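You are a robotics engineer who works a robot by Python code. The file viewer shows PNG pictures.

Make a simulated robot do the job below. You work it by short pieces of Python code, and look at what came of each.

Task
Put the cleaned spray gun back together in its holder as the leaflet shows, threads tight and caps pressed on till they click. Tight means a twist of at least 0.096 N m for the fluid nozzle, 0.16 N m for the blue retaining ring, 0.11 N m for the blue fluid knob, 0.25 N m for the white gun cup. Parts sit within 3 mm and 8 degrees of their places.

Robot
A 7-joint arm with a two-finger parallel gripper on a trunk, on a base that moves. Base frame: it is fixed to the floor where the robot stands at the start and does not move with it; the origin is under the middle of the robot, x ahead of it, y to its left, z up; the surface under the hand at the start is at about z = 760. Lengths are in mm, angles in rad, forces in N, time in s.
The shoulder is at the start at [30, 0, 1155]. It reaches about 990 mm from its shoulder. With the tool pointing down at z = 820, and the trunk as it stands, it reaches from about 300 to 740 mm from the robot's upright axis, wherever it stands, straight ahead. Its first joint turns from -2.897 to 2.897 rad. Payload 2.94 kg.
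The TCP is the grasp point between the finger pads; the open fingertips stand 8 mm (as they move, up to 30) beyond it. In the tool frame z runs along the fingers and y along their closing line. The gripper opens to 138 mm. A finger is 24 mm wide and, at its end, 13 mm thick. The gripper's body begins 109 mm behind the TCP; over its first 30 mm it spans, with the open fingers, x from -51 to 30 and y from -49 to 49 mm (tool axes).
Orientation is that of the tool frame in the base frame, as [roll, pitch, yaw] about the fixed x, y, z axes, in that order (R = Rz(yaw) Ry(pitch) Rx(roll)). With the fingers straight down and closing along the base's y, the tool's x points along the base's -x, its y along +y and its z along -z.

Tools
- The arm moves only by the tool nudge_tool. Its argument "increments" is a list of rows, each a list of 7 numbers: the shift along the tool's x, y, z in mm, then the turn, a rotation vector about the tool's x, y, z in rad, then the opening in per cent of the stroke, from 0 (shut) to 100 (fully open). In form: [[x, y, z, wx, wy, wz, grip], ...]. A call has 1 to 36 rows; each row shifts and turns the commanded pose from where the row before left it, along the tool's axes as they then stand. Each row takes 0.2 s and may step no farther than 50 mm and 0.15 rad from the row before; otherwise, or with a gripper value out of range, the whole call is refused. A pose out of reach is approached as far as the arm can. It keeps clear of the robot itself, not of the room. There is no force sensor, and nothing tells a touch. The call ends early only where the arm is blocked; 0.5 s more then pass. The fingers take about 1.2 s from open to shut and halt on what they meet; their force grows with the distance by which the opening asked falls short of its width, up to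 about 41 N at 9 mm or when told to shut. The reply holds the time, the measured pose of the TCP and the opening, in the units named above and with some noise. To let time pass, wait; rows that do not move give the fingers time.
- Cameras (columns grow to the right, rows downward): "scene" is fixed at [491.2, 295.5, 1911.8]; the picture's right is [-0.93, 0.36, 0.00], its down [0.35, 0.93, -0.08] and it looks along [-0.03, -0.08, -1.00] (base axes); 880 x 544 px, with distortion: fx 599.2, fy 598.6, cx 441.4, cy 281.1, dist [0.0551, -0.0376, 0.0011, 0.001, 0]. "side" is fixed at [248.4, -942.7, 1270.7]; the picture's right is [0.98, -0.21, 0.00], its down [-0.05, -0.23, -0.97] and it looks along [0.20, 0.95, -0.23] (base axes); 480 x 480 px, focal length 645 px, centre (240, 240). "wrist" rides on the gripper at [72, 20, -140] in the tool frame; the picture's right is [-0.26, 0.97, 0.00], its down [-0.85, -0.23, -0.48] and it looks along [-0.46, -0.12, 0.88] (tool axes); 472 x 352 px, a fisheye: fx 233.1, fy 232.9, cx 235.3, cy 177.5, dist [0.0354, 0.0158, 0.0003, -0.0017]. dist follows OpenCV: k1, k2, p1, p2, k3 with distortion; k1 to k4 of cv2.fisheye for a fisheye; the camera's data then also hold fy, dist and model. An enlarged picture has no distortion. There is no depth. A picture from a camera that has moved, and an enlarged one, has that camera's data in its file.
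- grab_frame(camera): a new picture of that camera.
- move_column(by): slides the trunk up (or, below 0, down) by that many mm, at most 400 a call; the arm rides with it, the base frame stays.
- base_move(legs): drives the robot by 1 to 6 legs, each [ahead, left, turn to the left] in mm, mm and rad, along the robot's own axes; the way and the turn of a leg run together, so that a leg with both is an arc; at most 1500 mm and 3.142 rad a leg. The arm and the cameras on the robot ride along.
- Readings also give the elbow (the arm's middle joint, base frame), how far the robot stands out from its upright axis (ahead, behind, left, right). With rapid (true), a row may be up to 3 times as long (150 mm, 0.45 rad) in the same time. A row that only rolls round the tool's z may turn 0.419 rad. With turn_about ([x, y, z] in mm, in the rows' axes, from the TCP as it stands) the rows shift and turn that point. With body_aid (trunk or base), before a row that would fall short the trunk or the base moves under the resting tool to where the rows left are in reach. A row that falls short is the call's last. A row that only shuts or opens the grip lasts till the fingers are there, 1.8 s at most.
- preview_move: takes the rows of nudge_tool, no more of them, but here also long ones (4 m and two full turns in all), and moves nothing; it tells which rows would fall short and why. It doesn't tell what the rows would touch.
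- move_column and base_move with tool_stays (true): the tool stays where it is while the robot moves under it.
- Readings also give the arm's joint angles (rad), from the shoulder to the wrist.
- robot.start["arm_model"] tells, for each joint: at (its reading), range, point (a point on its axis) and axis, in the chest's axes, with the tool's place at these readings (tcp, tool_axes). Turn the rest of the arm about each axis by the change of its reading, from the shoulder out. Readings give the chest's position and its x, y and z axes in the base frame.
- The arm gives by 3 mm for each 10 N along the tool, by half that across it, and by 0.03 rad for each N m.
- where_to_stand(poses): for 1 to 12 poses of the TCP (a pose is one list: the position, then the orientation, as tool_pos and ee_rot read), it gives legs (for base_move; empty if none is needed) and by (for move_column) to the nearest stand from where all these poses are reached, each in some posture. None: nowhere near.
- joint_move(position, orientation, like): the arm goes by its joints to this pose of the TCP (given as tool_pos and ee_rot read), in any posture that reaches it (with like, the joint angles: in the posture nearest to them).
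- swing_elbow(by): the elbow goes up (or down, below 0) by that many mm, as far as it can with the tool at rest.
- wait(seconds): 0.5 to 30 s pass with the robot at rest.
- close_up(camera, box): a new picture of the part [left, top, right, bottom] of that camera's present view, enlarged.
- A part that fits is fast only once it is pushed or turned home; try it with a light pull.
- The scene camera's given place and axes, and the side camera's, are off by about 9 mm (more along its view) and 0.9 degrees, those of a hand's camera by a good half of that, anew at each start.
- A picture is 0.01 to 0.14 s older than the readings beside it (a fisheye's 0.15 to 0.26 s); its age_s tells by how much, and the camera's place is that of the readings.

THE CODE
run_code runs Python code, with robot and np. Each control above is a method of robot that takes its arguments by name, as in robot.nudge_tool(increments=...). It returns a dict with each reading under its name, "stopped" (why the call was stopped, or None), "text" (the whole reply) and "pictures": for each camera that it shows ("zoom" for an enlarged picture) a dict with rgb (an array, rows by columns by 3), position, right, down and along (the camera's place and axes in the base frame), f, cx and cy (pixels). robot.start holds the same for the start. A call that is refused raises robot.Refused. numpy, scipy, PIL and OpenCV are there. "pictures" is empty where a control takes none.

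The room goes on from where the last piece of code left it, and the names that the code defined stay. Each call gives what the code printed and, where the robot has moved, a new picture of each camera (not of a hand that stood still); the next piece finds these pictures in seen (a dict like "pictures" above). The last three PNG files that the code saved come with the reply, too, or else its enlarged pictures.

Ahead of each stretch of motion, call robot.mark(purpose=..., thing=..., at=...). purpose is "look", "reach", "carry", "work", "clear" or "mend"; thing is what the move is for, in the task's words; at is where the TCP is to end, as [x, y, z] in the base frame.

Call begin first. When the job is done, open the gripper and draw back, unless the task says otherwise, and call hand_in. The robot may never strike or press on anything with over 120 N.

Request:
begin()

```text
The code runs in /workdir/runs/start0.
time_s: 0.0
tool_pos: [374.0, 206.6, 1254.5]
ee_rot: [3.141, 0.0, 3.141]
gripper_width: 137.9
joint angles: [-0.545, 0.044, -0.005, 1.588, 0.0, 1.511, 0.539]
elbow: [71.0, 27.2, 1513.5]
trunk travel left (down, up): [-375.0, 79.0]
robot x, y, heading: [-2.3, 1.9, 0.002]
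stands out: [425.0, 283.0, 299.0, 283.0]
chest position: [0.3, 1.3, 1153.6]
chest axes: [[1.0, 0.0, 0.0], [0.0, 1.0, 0.0], [0.0, 0.0, 1.0]]
at 0 s; pictures: scene, wrist, side
```

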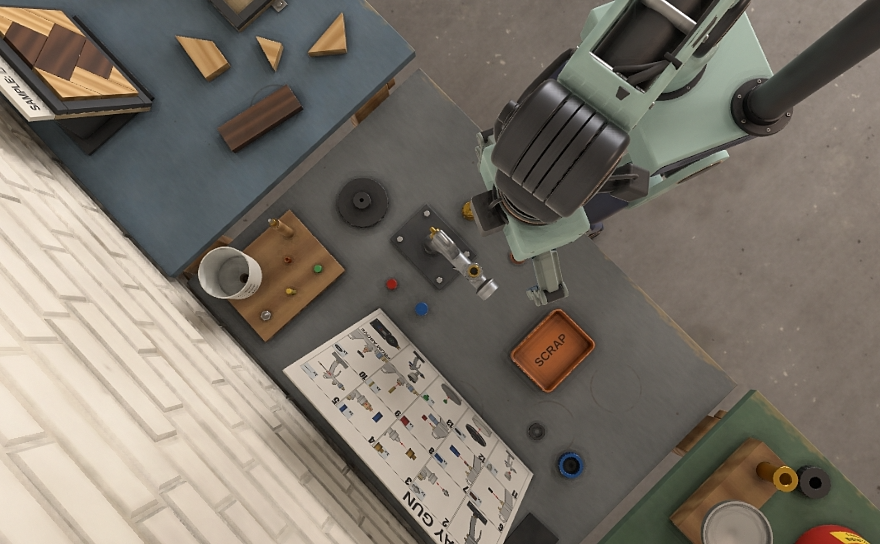

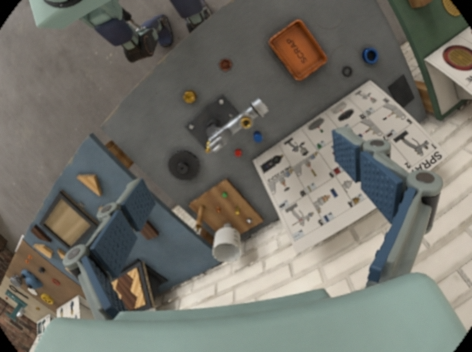

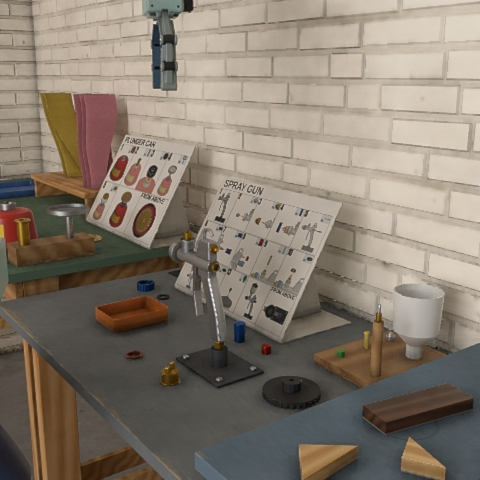

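```python
print(robot.start.keys())
for k,v in robot.start.items():
    if k not in('pictures','text'): print(k,v)
for k,v in robot.start['pictures'].items(): print(k,{a:b for a,b in v.items() if a!='rgb'})
a=robot.close_up(camera='scene',box=[270,300,550,544])
b=robot.close_up(camera='side',box=[170,170,350,350])
print({x:y for x,y in a['pictures']['zoom'].items() if x!='rgb'}, a['pictures']['zoom']['rgb'].shape)
```

```text
dict_keys(['stopped', 'text', 'time_s', 'tool_pos', 'ee_rot', 'gripper_width', 'joint angles', 'elbow', 'trunk travel left (down, up)', 'robot x, y, heading', 'stands out', 'chest position', 'chest axes', 'pictures', 'arm_model'])
stopped None
time_s 0.0
tool_pos [374.0, 206.6, 1254.5]
ee_rot [3.141, 0.0, 3.141]
gripper_width 137.9
joint angles [-0.545, 0.044, -0.005, 1.588, 0.0, 1.511, 0.539]
elbow [71.0, 27.2, 1513.5]
trunk travel left (down, up) [-375.0, 79.0]
robot x, y, heading [-2.3, 1.9, 0.002]
stands out [425.0, 283.0, 299.0, 283.0]
chest position [0.3, 1.3, 1153.6]
chest axes [[1.0, 0.0, 0.0], [0.0, 1.0, 0.0], [0.0, 0.0, 1.0]]
arm_model {'at': [-0.54524, 0.04276, -0.00541, 1.58773, 0.00017, 1.51093, 0.53983], 'range': [[-2.86234, 2.86234], [-1.46608, 2.05949], [-2.56563, 2.56563], [0.03491, 2.56563], [-2.86234, 2.86234], [-2.00713, 2.00713], [-3.00197, 3.00197]], 'point': [[30.0, 0.0, -140.0], [30.0, 0.0, 0.0], [34.0, 2.4, 107.9], [72.5, 25.6, 358.2], [170.1, 84.1, 385.7], [373.9, 206.2, 371.4], [373.9, 206.2, 301.4]], 'axis': [[0.0, 0.0, -1.0], [-0.5186, 0.855, 0.0], [0.0366, 0.0222, 0.9991], [-0.514, 0.8578, -0.0002], [0.8562, 0.5131, -0.0598], [-0.514, 0.8578, -0.0001], [0.0, -0.0001, -1.0]], 'slides': [False, False, False, False, False, False, False], 'tcp': [373.9, 206.2, 99.4], 'tool_axes': [[-1.0, -0.0001, 0.0], [-0.0001, 1.0, -0.0001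], [0.0, -0.0001, -1.0]]}
scene {'position': array([ 491.2,  295.5, 1911.8]), 'right': array([-0.9346,  0.3557,  0.    ]), 'down': array([ 0.3544,  0.9313, -0.0843]), 'along': array([-0.03  , -0.0788, -0.9964]), 'f': 599.2, 'cx': 441.4, 'cy': 281.1, 'fy': 598.6, 'dist': array([ 0.0551, -0.0376,  0.0011,  0.001 ,  0.    ]), 'model': 'radial', 'age_s': 0.105}
wrist {'position': array([ 301.2,  226.9, 1394.8]), 'right': array([ 0.2616,  0.9652, -0.0016]), 'down': array([ 0.8491, -0.2293,  0.4759]), 'along': array([ 0.4589, -0.1259, -0.8795]), 'f': 233.1, 'cx': 235.3, 'cy': 177.5, 'fy': 232.9, 'dist': array([ 0.0354,  0.0158,  0.0003, -0.0017]), 'model': 'fisheye', 'age_s': 0.182}
side {'position': array([ 248.4, -942.7, 1270.7]), 'right': array([ 0.9777, -0.2101,  0.    ]), 'down': array([-0.0492, -0.2289, -0.9722]), 'along': array([ 0.2042,  0.9505, -0.2342]), 'f': 645.4, 'cx': 240.0, 'cy': 240.0, 'age_s': 0.12}
{'position': array([ 491.2,  295.5, 1911.8]), 'right': array([-0.9346,  0.3557,  0.    ]), 'down': array([ 0.3544,  0.9313, -0.0843]), 'along': array([-0.03  , -0.0788, -0.9964]), 'f': 1344.0, 'cx': 510.0, 'cy': -42.2, 'age_s': 0.105} (542, 880, 3)
at 0 s; pictures: 002_zoom.png, 003_zoom.png
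```

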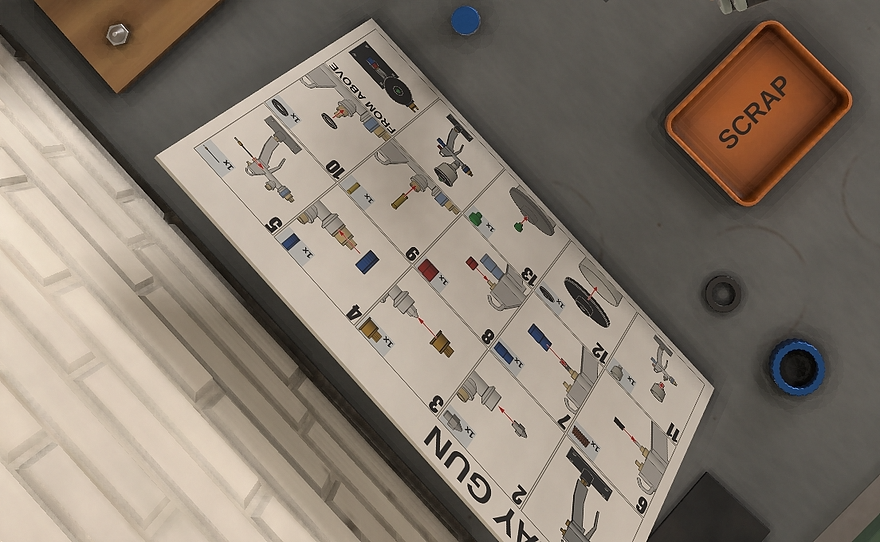

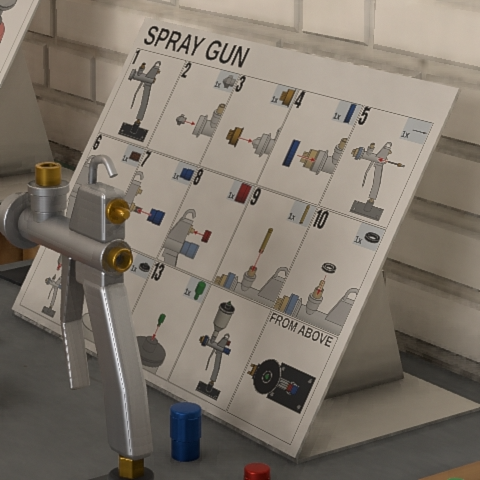

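```python
import cv2, pickle
from PIL import Image
def save(n,im): Image.fromarray(np.ascontiguousarray(im)).save(n)
def cu(cam,box): return robot.close_up(camera=cam,box=[float(x) for x in box])['pictures']['zoom']
def mosaic(cam,box,w,h,S=6):
    # returns virtual pinhole cam
    base=robot.start['pictures'][cam]
    f=base['f']*S
    W=int((box[2]-box[0])*S);H=int((box[3]-box[1])*S)
    cx=(base['cx']-box[0])*S; cy=(base['cy']-box[1])*S
    acc=np.zeros((H,W,3),np.float32); wt=np.zeros((H,W),np.float32)
    nx=int(np.ceil((box[2]-box[0]-w)/(w*0.88)))+1; ny=int(np.ceil((box[3]-box[1]-h)/(h*0.88)))+1
    for x in np.linspace(box[0],box[2]-w,nx):
        for y in np.linspace(box[1],box[3]-h,ny):
            z=cu(cam,[round(x),round(y),round(x)+w,round(y)+h])
            s=f/z['f']
            M=np.array([[s,0,cx-s*z['cx']],[0,s,cy-s*z['cy']]])
            hh,ww=z['rgb'].shape[:2]
            m=np.minimum.outer(np.minimum(np.arange(hh)+1,hh-np.arange(hh)),np.minimum(np.arange(ww)+1,ww-np.arange(ww))).astype(np.float32)
            m=np.minimum(m,30)
            mm=cv2.warpAffine(m,M,(W,H))
            acc+=cv2.warpAffine(z['rgb'].astype(np.float32),M,(W,H),flags=cv2.INTER_CUBIC,borderMode=cv2.BORDER_REPLICATE)*mm[...,None]; wt+=mm
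    im=np.clip(acc/np.maximum(wt,1e-3)[...,None],0,255).astype(np.uint8)
    return dict(rgb=im,position=z['position'],right=z['right'],down=z['down'],along=z['along'],f=f,cx=cx,cy=cy)
SM=mosaic('scene',[180,150,640,544],146,90)
DM=mosaic('side',[90,170,460,420],80,80)
save('SM.png',SM['rgb']);save('DM.png',DM['rgb'])
print(SM['rgb'].shape,DM['rgb'].shape)
```

```text
(2364, 2760, 3) (1500, 2220, 3)
at 0 s; pictures: none, as the robot has not moved
```

View /workdir/runs/start0/SM.png

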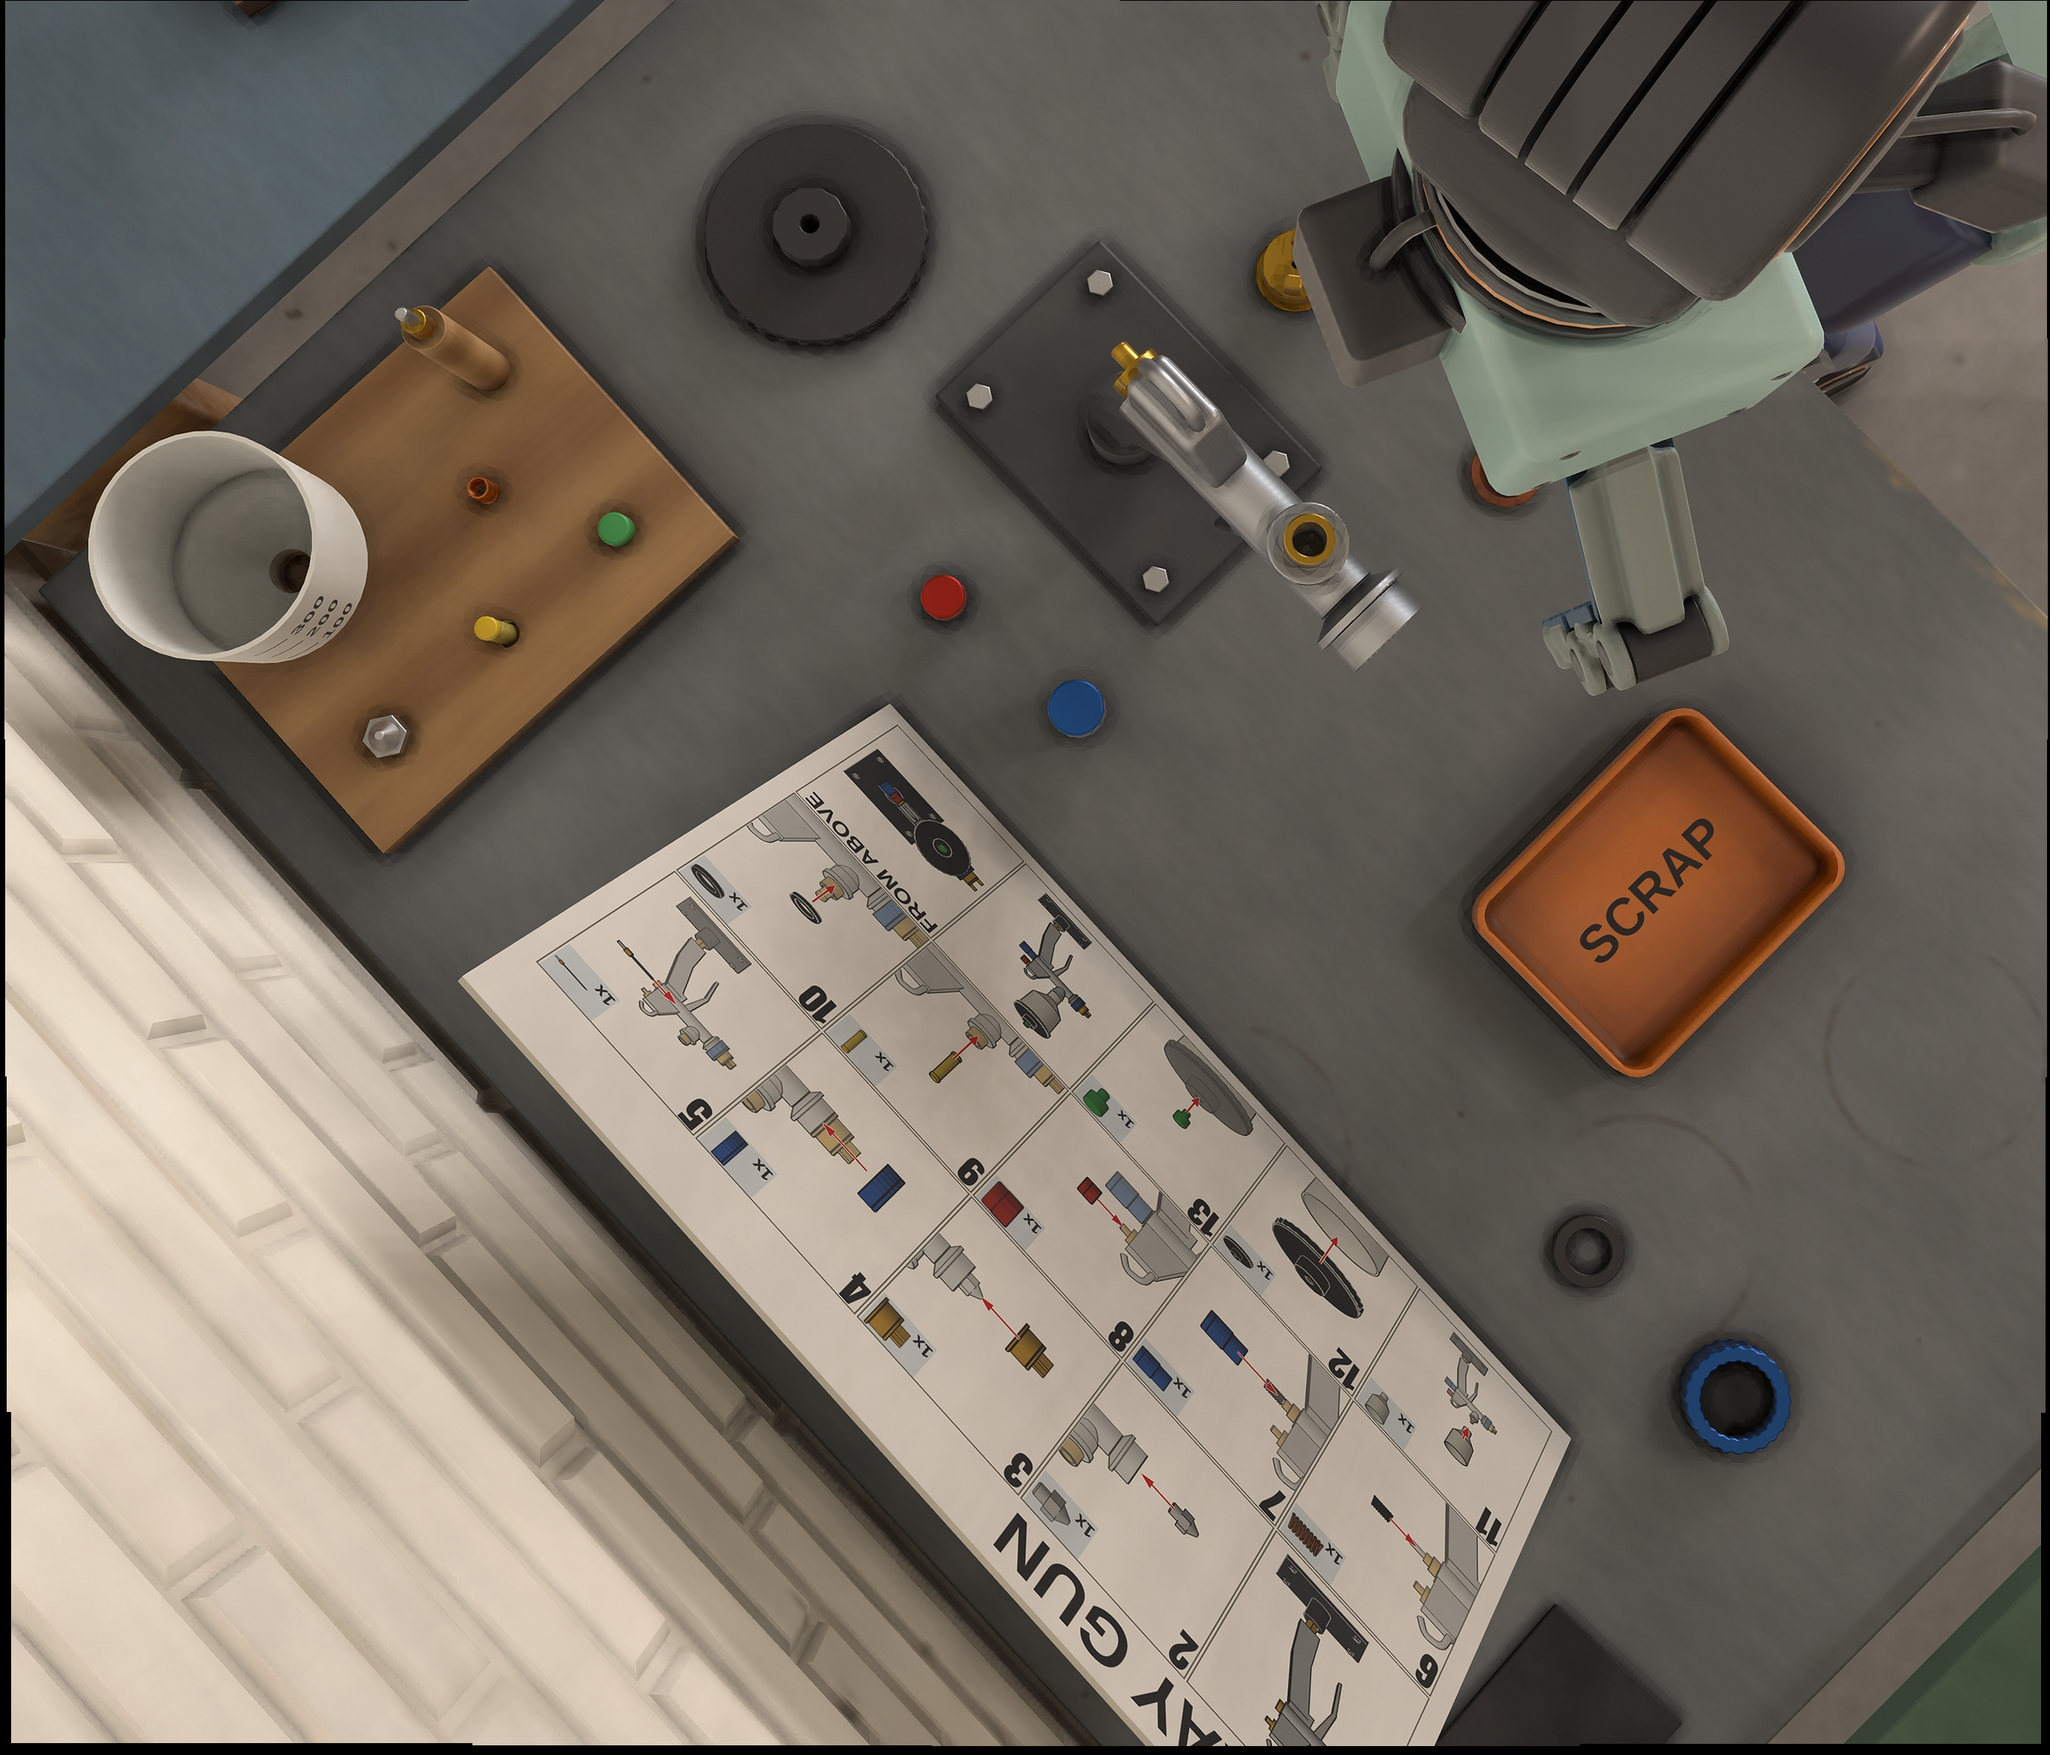

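View /workdir/runs/start0/DM.png

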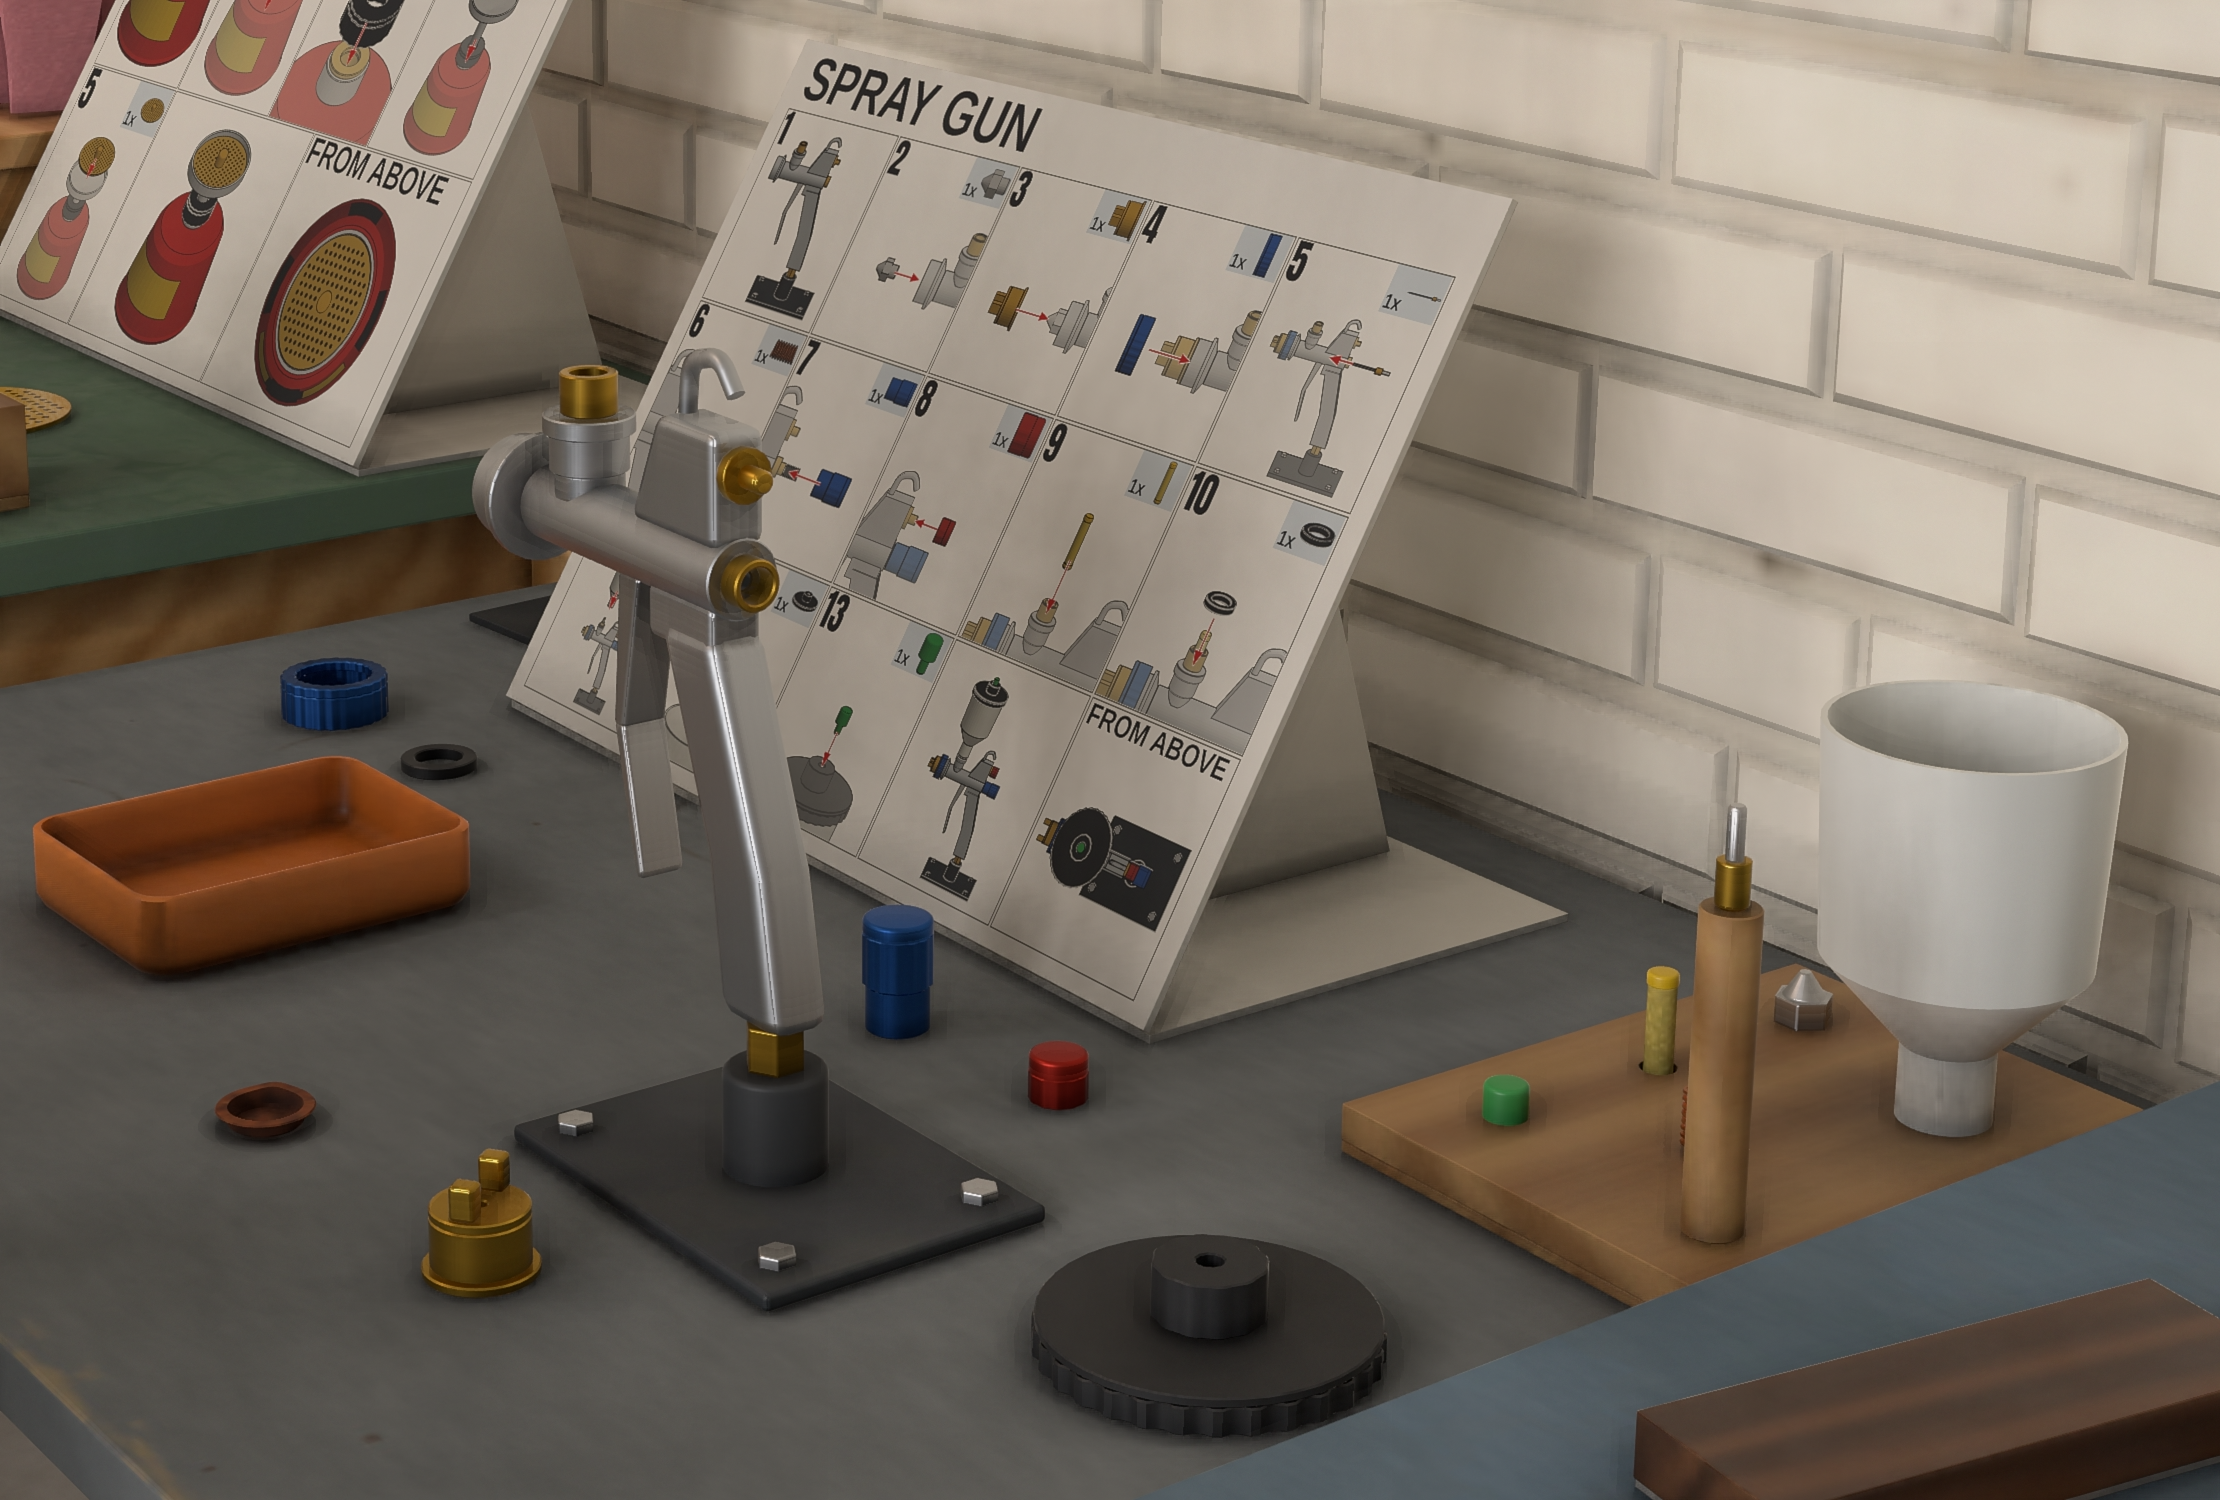

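```python
k=2760/2072
# leaflet grid corners in scene mosaic: TR, BR, BL, and row 2 left
src=np.float32([[543,971],[907,734],[1569,1445],[1203,1697]])*k
W,H=2500,1800
dst=np.float32([[2500,0],[2500,1800],[0,1800],[500,600]])
dst=np.float32([[2500,0],[2500,1800],[0,1800],[500,0]])
M=cv2.getPerspectiveTransform(src,dst)
L=cv2.warpPerspective(SM['rgb'],M,(W,H),flags=cv2.INTER_CUBIC)
save('L1.png',L)
src=np.float32([[1455,277],[1134,1002],[524,692],[789,108]])
dst=np.float32([[2500,0],[2500,1800],[0,1800],[0,0]])
L2=cv2.warpPerspective(DM['rgb'],cv2.getPerspectiveTransform(src,dst),(W,H),flags=cv2.INTER_CUBIC)
save('L2.png',L2)
```

```text
at 0 s; pictures: none, as the robot has not moved
```

View /workdir/runs/start0/L1.png

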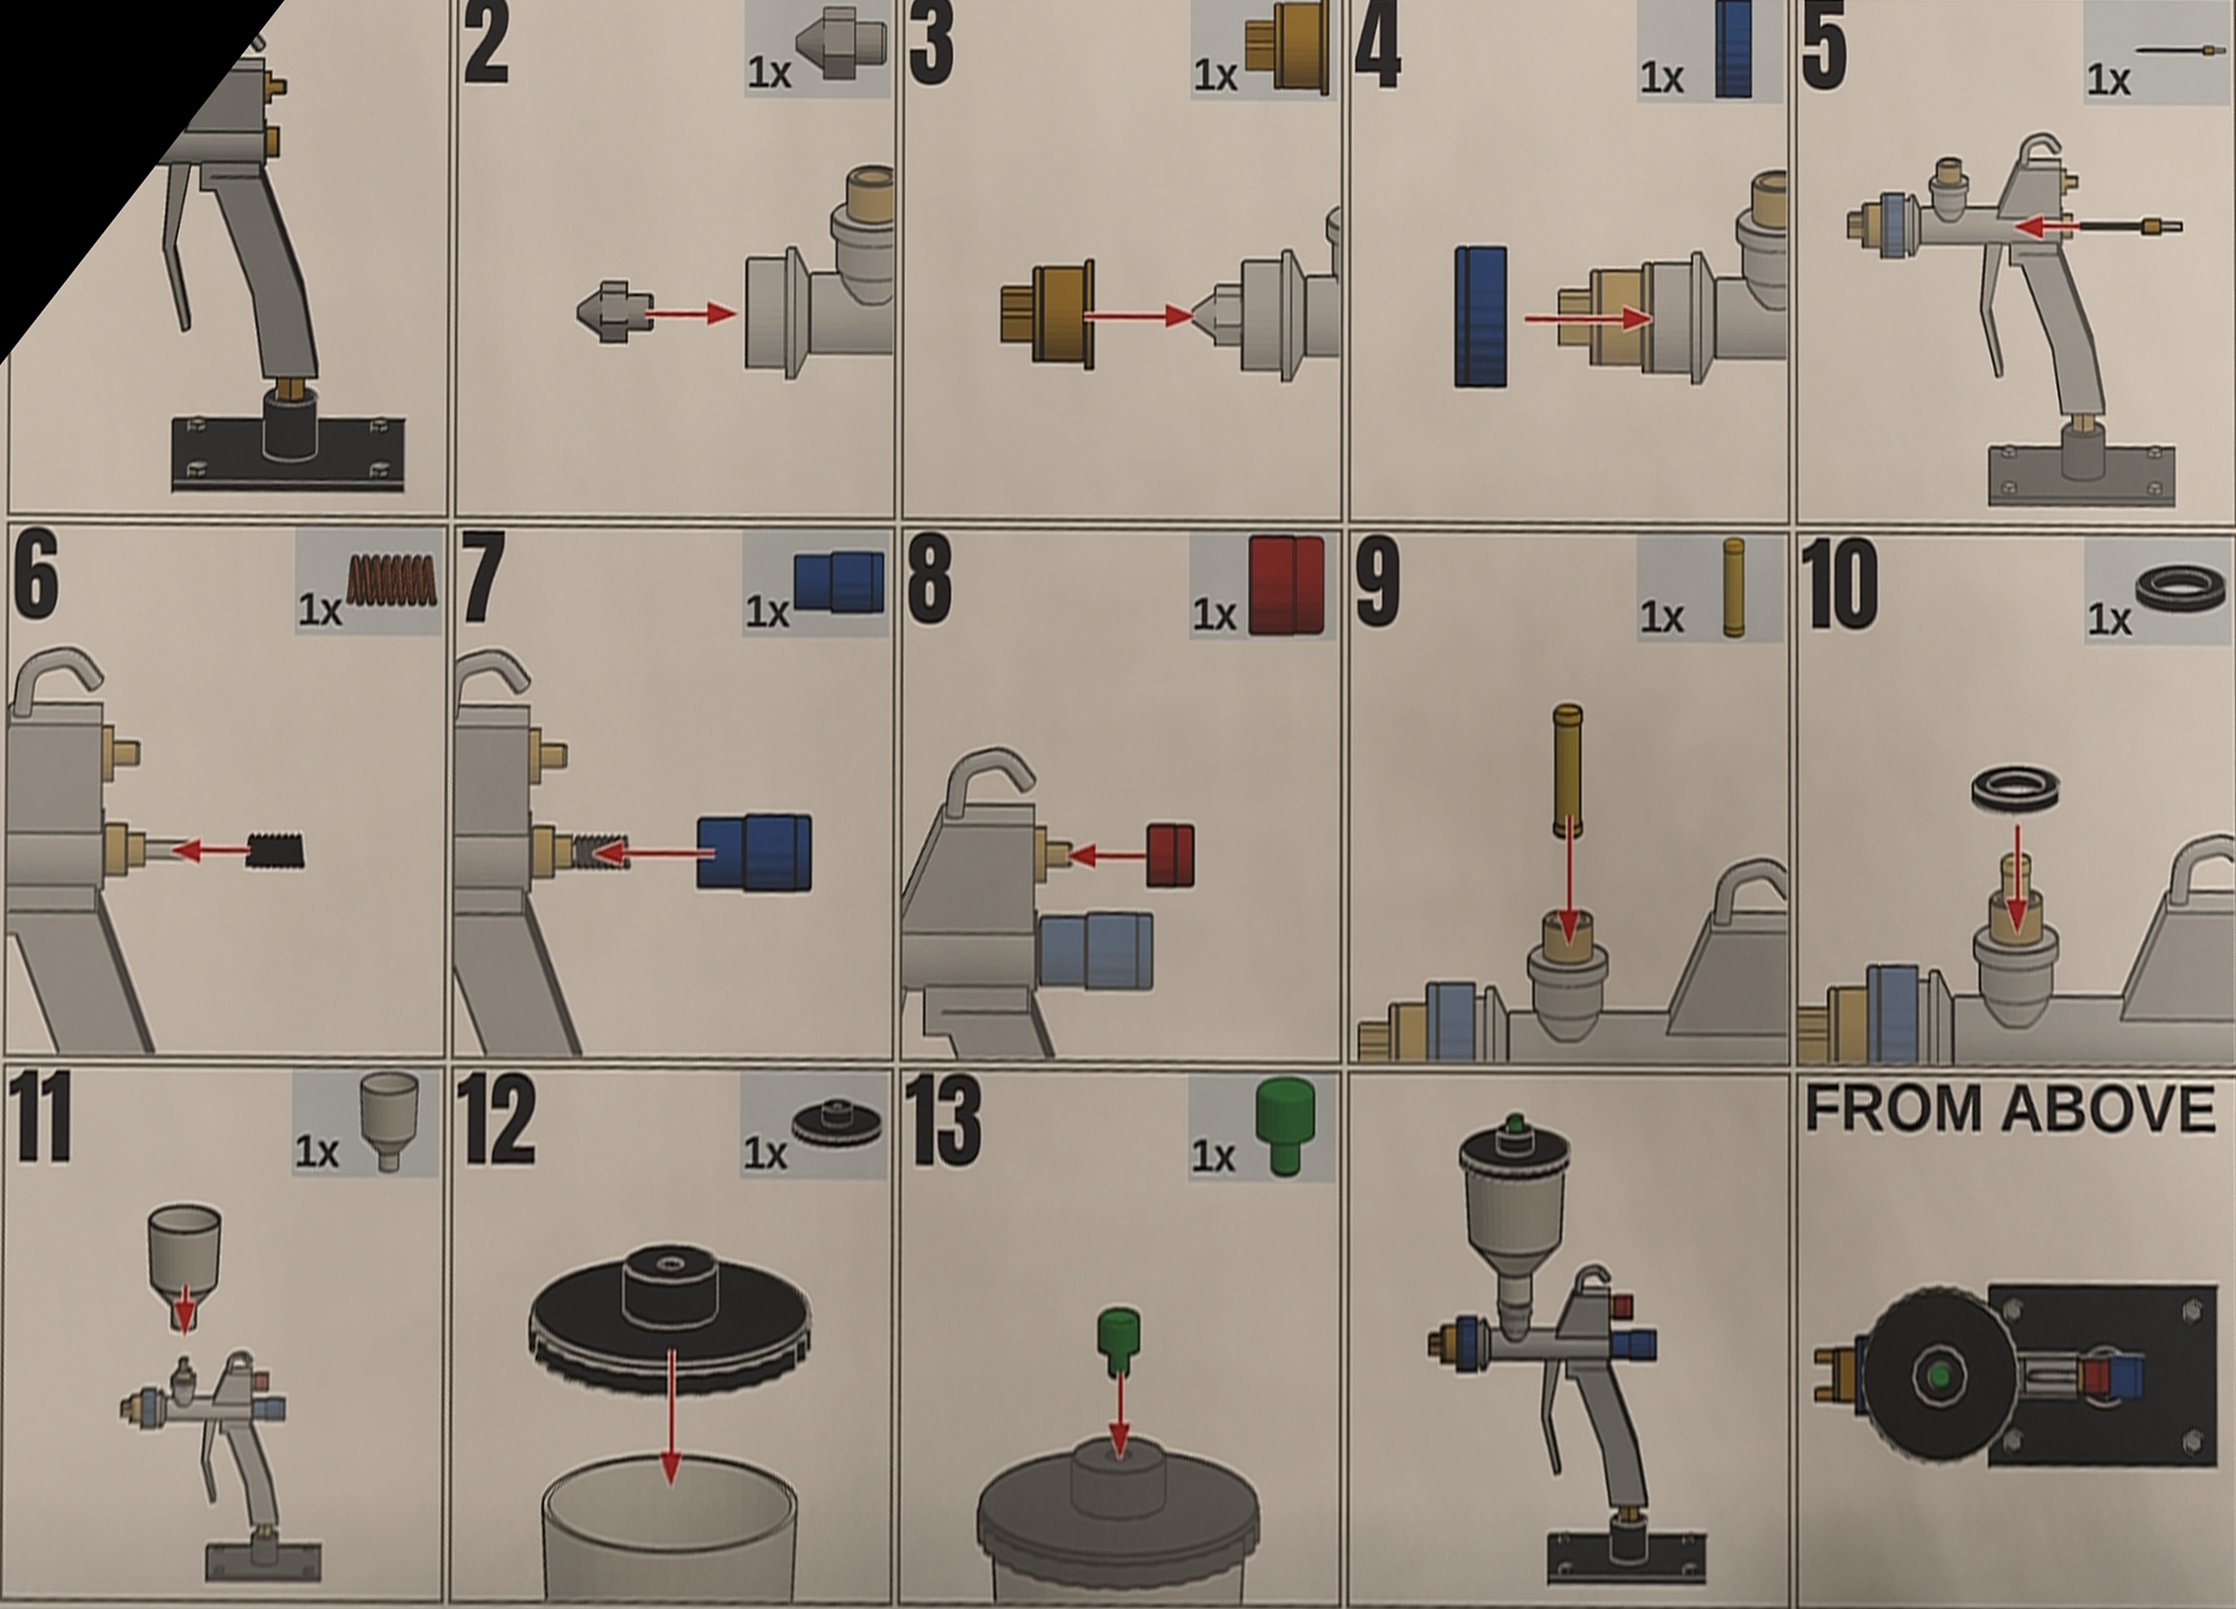

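View /workdir/runs/start0/L2.png

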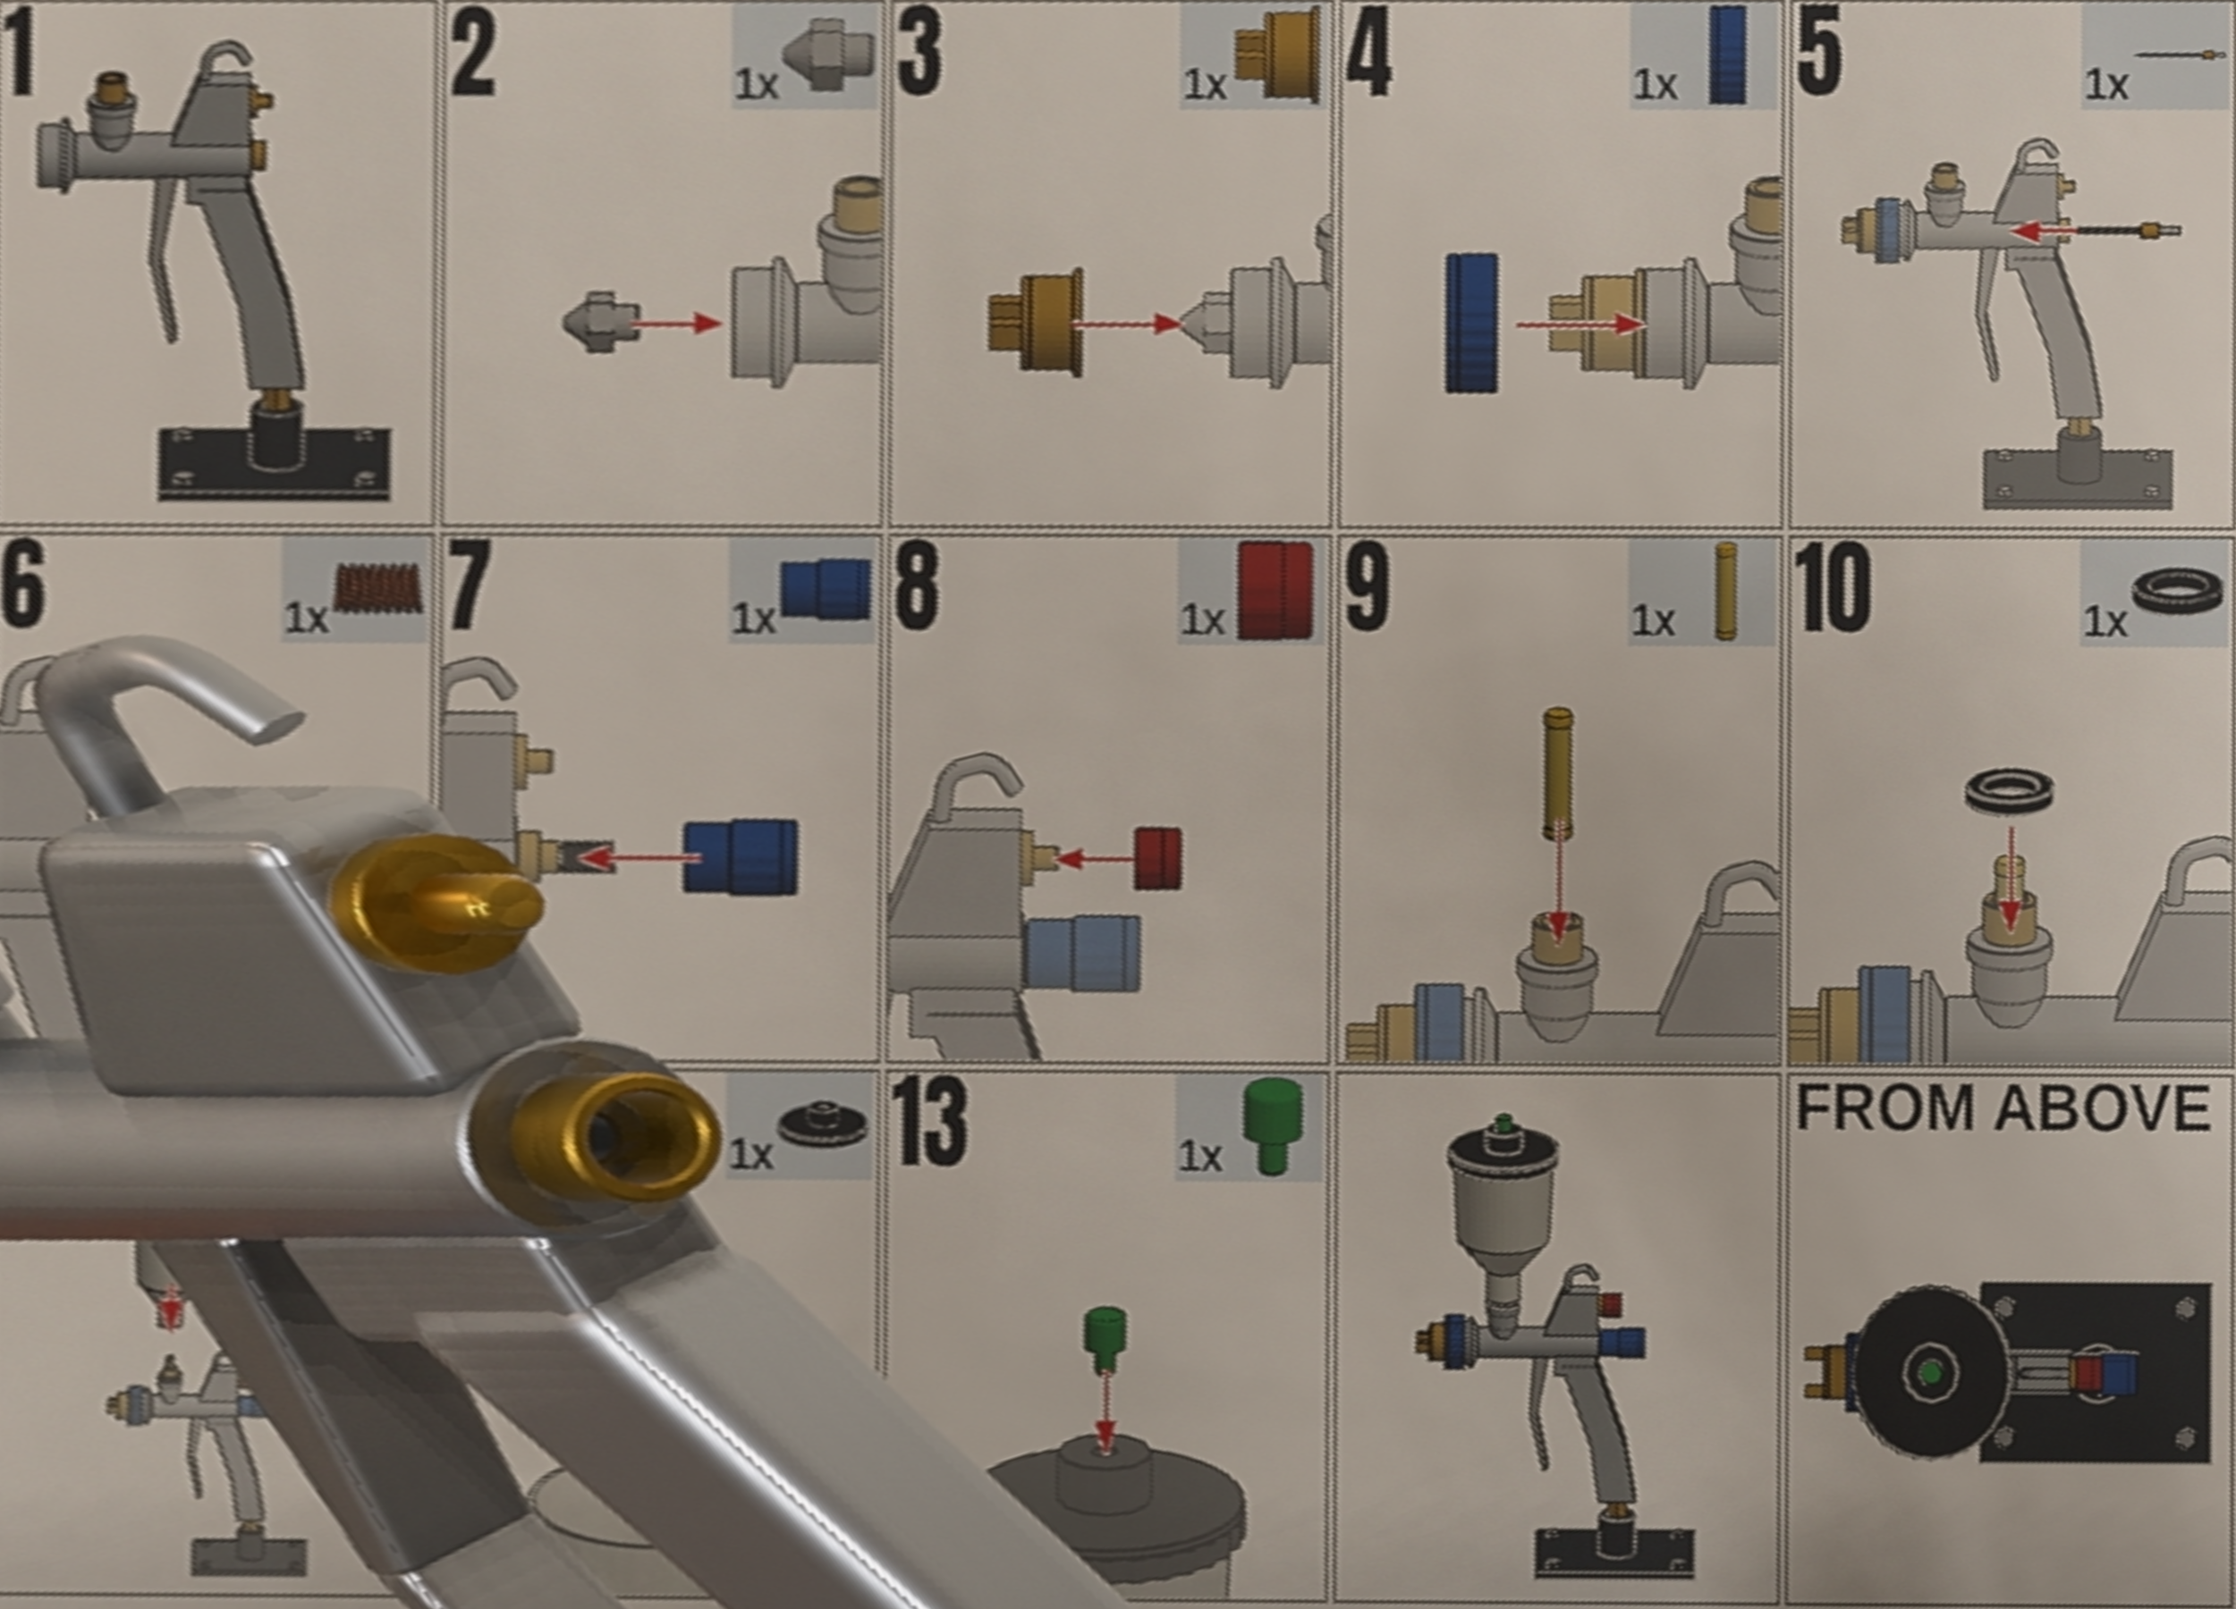

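```python
np.set_printoptions(precision=3,suppress=True,linewidth=160)
for i in range(6):
    r=robot.grab_frame(camera='wrist')
    print({k:v for k,v in r.items() if k not in('pictures','text')}, r['pictures']['wrist']['position'], r['pictures']['wrist']['along'])
print(r['text'])
z=cu('wrist',[150,70,290,175]); print({a:b for a,b in z.items() if a!='rgb'},z['rgb'].shape)
z2=cu('wrist',[150,160,290,265]); print({a:b for a,b in z2.items() if a!='rgb'},z2['rgb'].shape)
z3=cu('side',[120,0,220,100])
```

```text
{'stopped': None, 'taken': ''} [ 301.2  226.9 1394.8] [ 0.459 -0.126 -0.879]
{'stopped': None, 'taken': ''} [ 301.2  226.9 1394.8] [ 0.459 -0.126 -0.879]
{'stopped': None, 'taken': ''} [ 301.2  226.9 1394.8] [ 0.459 -0.126 -0.879]
{'stopped': None, 'taken': ''} [ 301.2  226.9 1394.8] [ 0.459 -0.126 -0.879]
{'stopped': None, 'taken': ''} [ 301.2  226.9 1394.8] [ 0.459 -0.126 -0.879]
{'stopped': None, 'taken': ''} [ 301.2  226.9 1394.8] [ 0.459 -0.126 -0.879]
taken
{'position': array([ 301.2,  226.9, 1394.8]), 'right': array([ 0.262,  0.965, -0.002]), 'down': array([ 0.849, -0.229,  0.476]), 'along': array([ 0.459, -0.126, -0.879]), 'f': 711.9, 'cx': 290.4, 'cy': 422.7, 'age_s': 0.182} (472, 472, 3)
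{'position': array([ 301.2,  226.9, 1394.8]), 'right': array([ 0.262,  0.965, -0.002]), 'down': array([ 0.849, -0.229,  0.476]), 'along': array([ 0.459, -0.126, -0.879]), 'f': 728.9, 'cx': 290.4, 'cy': 115.3, 'age_s': 0.182} (472, 472, 3)
at 0 s; pictures: 054_zoom.png, 055_zoom.png, 056_zoom.png
```

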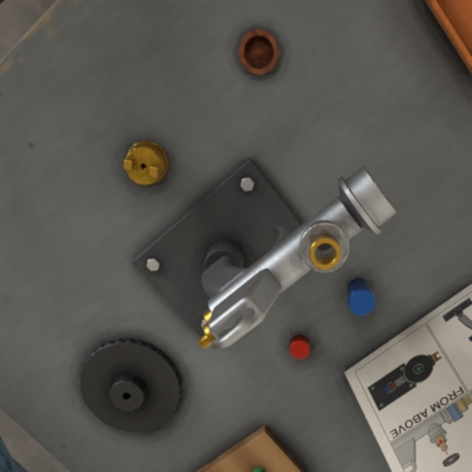

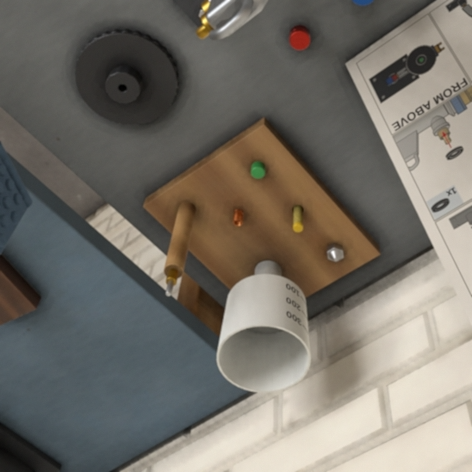

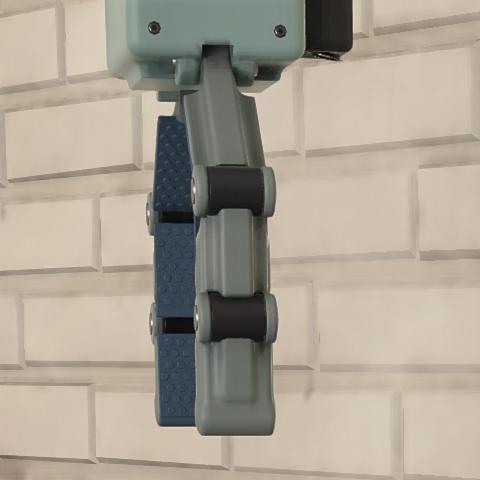

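```python
from scipy.spatial.transform import Rotation as Rot
from scipy.optimize import least_squares
from scipy import ndimage as ndi
import os, glob
A=np.array
def nrm(v): v=A(v,float); return v/np.linalg.norm(v)
def CR(c):
    M=np.stack([c['right'],c['down'],c['along']],1).astype(float); u,s,vt=np.linalg.svd(M); return u@vt
def mosaic(cam,box,w,h,f=None):
    zs=[]
    nx=max(1,int(np.ceil((box[2]-box[0]-w)/(w*0.8)))+1); ny=max(1,int(np.ceil((box[3]-box[1]-h)/(h*0.8)))+1)
    for x in np.linspace(box[0],box[2]-w,nx):
        for y in np.linspace(box[1],box[3]-h,ny):
            zs.append(cu(cam,[round(x),round(y),round(x)+w,round(y)+h]))
    if f is None: f=max(z['f'] for z in zs)
    assert all(np.allclose(z['along'],zs[0]['along'],atol=1e-3) for z in zs)
    x0=min(-z['cx']/z['f'] for z in zs);x1=max((z['rgb'].shape[1]-z['cx'])/z['f'] for z in zs)
    y0=min(-z['cy']/z['f'] for z in zs);y1=max((z['rgb'].shape[0]-z['cy'])/z['f'] for z in zs)
    W=int((x1-x0)*f);H=int((y1-y0)*f);cx=-x0*f;cy=-y0*f
    acc=np.zeros((H,W,3),np.float32); wt=np.zeros((H,W),np.float32)
    for z in zs:
        s=f/z['f']
        M=np.array([[s,0,cx-s*z['cx']],[0,s,cy-s*z['cy']]])
        hh,ww=z['rgb'].shape[:2]
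        m=np.minimum.outer(np.minimum(np.arange(hh)+1,hh-np.arange(hh)),np.minimum(np.arange(ww)+1,ww-np.arange(ww))).astype(np.float32)
        mm=cv2.warpAffine(np.minimum(m,30),M,(W,H))
        acc+=cv2.warpAffine(z['rgb'].astype(np.float32),M,(W,H),flags=cv2.INTER_CUBIC,borderMode=cv2.BORDER_REPLICATE)*mm[...,None]; wt+=mm
    im=np.clip(acc/np.maximum(wt,1e-3)[...,None],0,255).astype(np.uint8)
    return dict(rgb=im,position=z['position'],right=z['right'],down=z['down'],along=z['along'],f=f,cx=cx,cy=cy,cam=cam)
SM['cam']='scene';DM['cam']='side'
W0=mosaic('wrist',[150,20,400,270],58,58,f=1400)
print(W0['rgb'].shape); save('W0.png',W0['rgb'])
def ray0(c,uv):
    d=CR(c)@A([(uv[0]-c['cx'])/c['f'],(uv[1]-c['cy'])/c['f'],1]); return A(c['position'],float),nrm(d)
def tri_r(rs):
    Am=np.zeros((3,3));b=np.zeros(3)
    for o,d in rs:
        P=np.eye(3)-np.outer(d,d);Am+=P;b+=P@o
    p=np.linalg.solve(Am,b); return p,[round(float(np.linalg.norm(np.cross(p-o,d))),2) for o,d in rs]
k=2760/2072
P0={'b1':((1112,286),(777,1252)),'b2':((989,401),(979,1188)),'b3':((1290,468),(575,1117)),'red':((953,604),(1058,1054)),'knob':((1088,715),(898,917)),
'green':((621,535),(1506,1085)),'filt':((494,635),(1663,974)),'noz':((383,744),(1805,970)),'needle':((405,317),(1737,804)),'lid':((818,226),(1210,1260)),
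'inlet':((1323,545),(588,373)),'ring':((1757,1413),(334,672)),'gask':((1605,1265),(438,756)),'cup':((203,552),(1974,727)),'LTR':((467,989),(1514,200)),'LBR':((901,714),(1148,1040))}
for n,(a,b) in P0.items(): print(n,tri_r([ray0(SM,A(a)*k),ray0(DM,b)]))
```

```text
(2052, 2033, 3)
b1 (array([433.628,  74.177, 774.215]), [3.08, 3.08])
b2 (array([500.182, 102.216, 775.259]), [2.99, 2.99])
b3 (array([389.501, 174.676, 776.879]), [4.48, 4.48])
red (array([544.259, 178.749, 782.916]), [3.06, 3.06])
knob (array([506.555, 243.725, 808.234]), [3.83, 3.83])
green (array([664.897, 103.221, 793.108]), [1.1, 1.1])
filt (array([724.475, 126.886, 815.181]), [0.28, 0.28])
noz (array([784.74 , 150.999, 802.202]), [0.43, 0.43])
needle (array([695.226,  17.049, 911.17 ]), [0.15, 0.15])
lid (array([542.728,   9.353, 791.376]), [1.53, 1.53])
inlet (array([ 406.357,  227.446, 1001.875]), [5.89, 5.89])
ring (array([349.154, 604.594, 793.056]), [7.76, 7.76])
gask (array([384.198, 530.79 , 778.482]), [7.37, 7.37])
cup (array([796.131,  73.205, 908.909]), [0.24, 0.24])
LTR (array([ 721.198,  265.996, 1038.64 ]), [2.28, 2.28])
LBR (array([582.826, 213.102, 770.29 ]), [1.94, 1.94])
at 0 s; pictures: none, as the robot has not moved
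```

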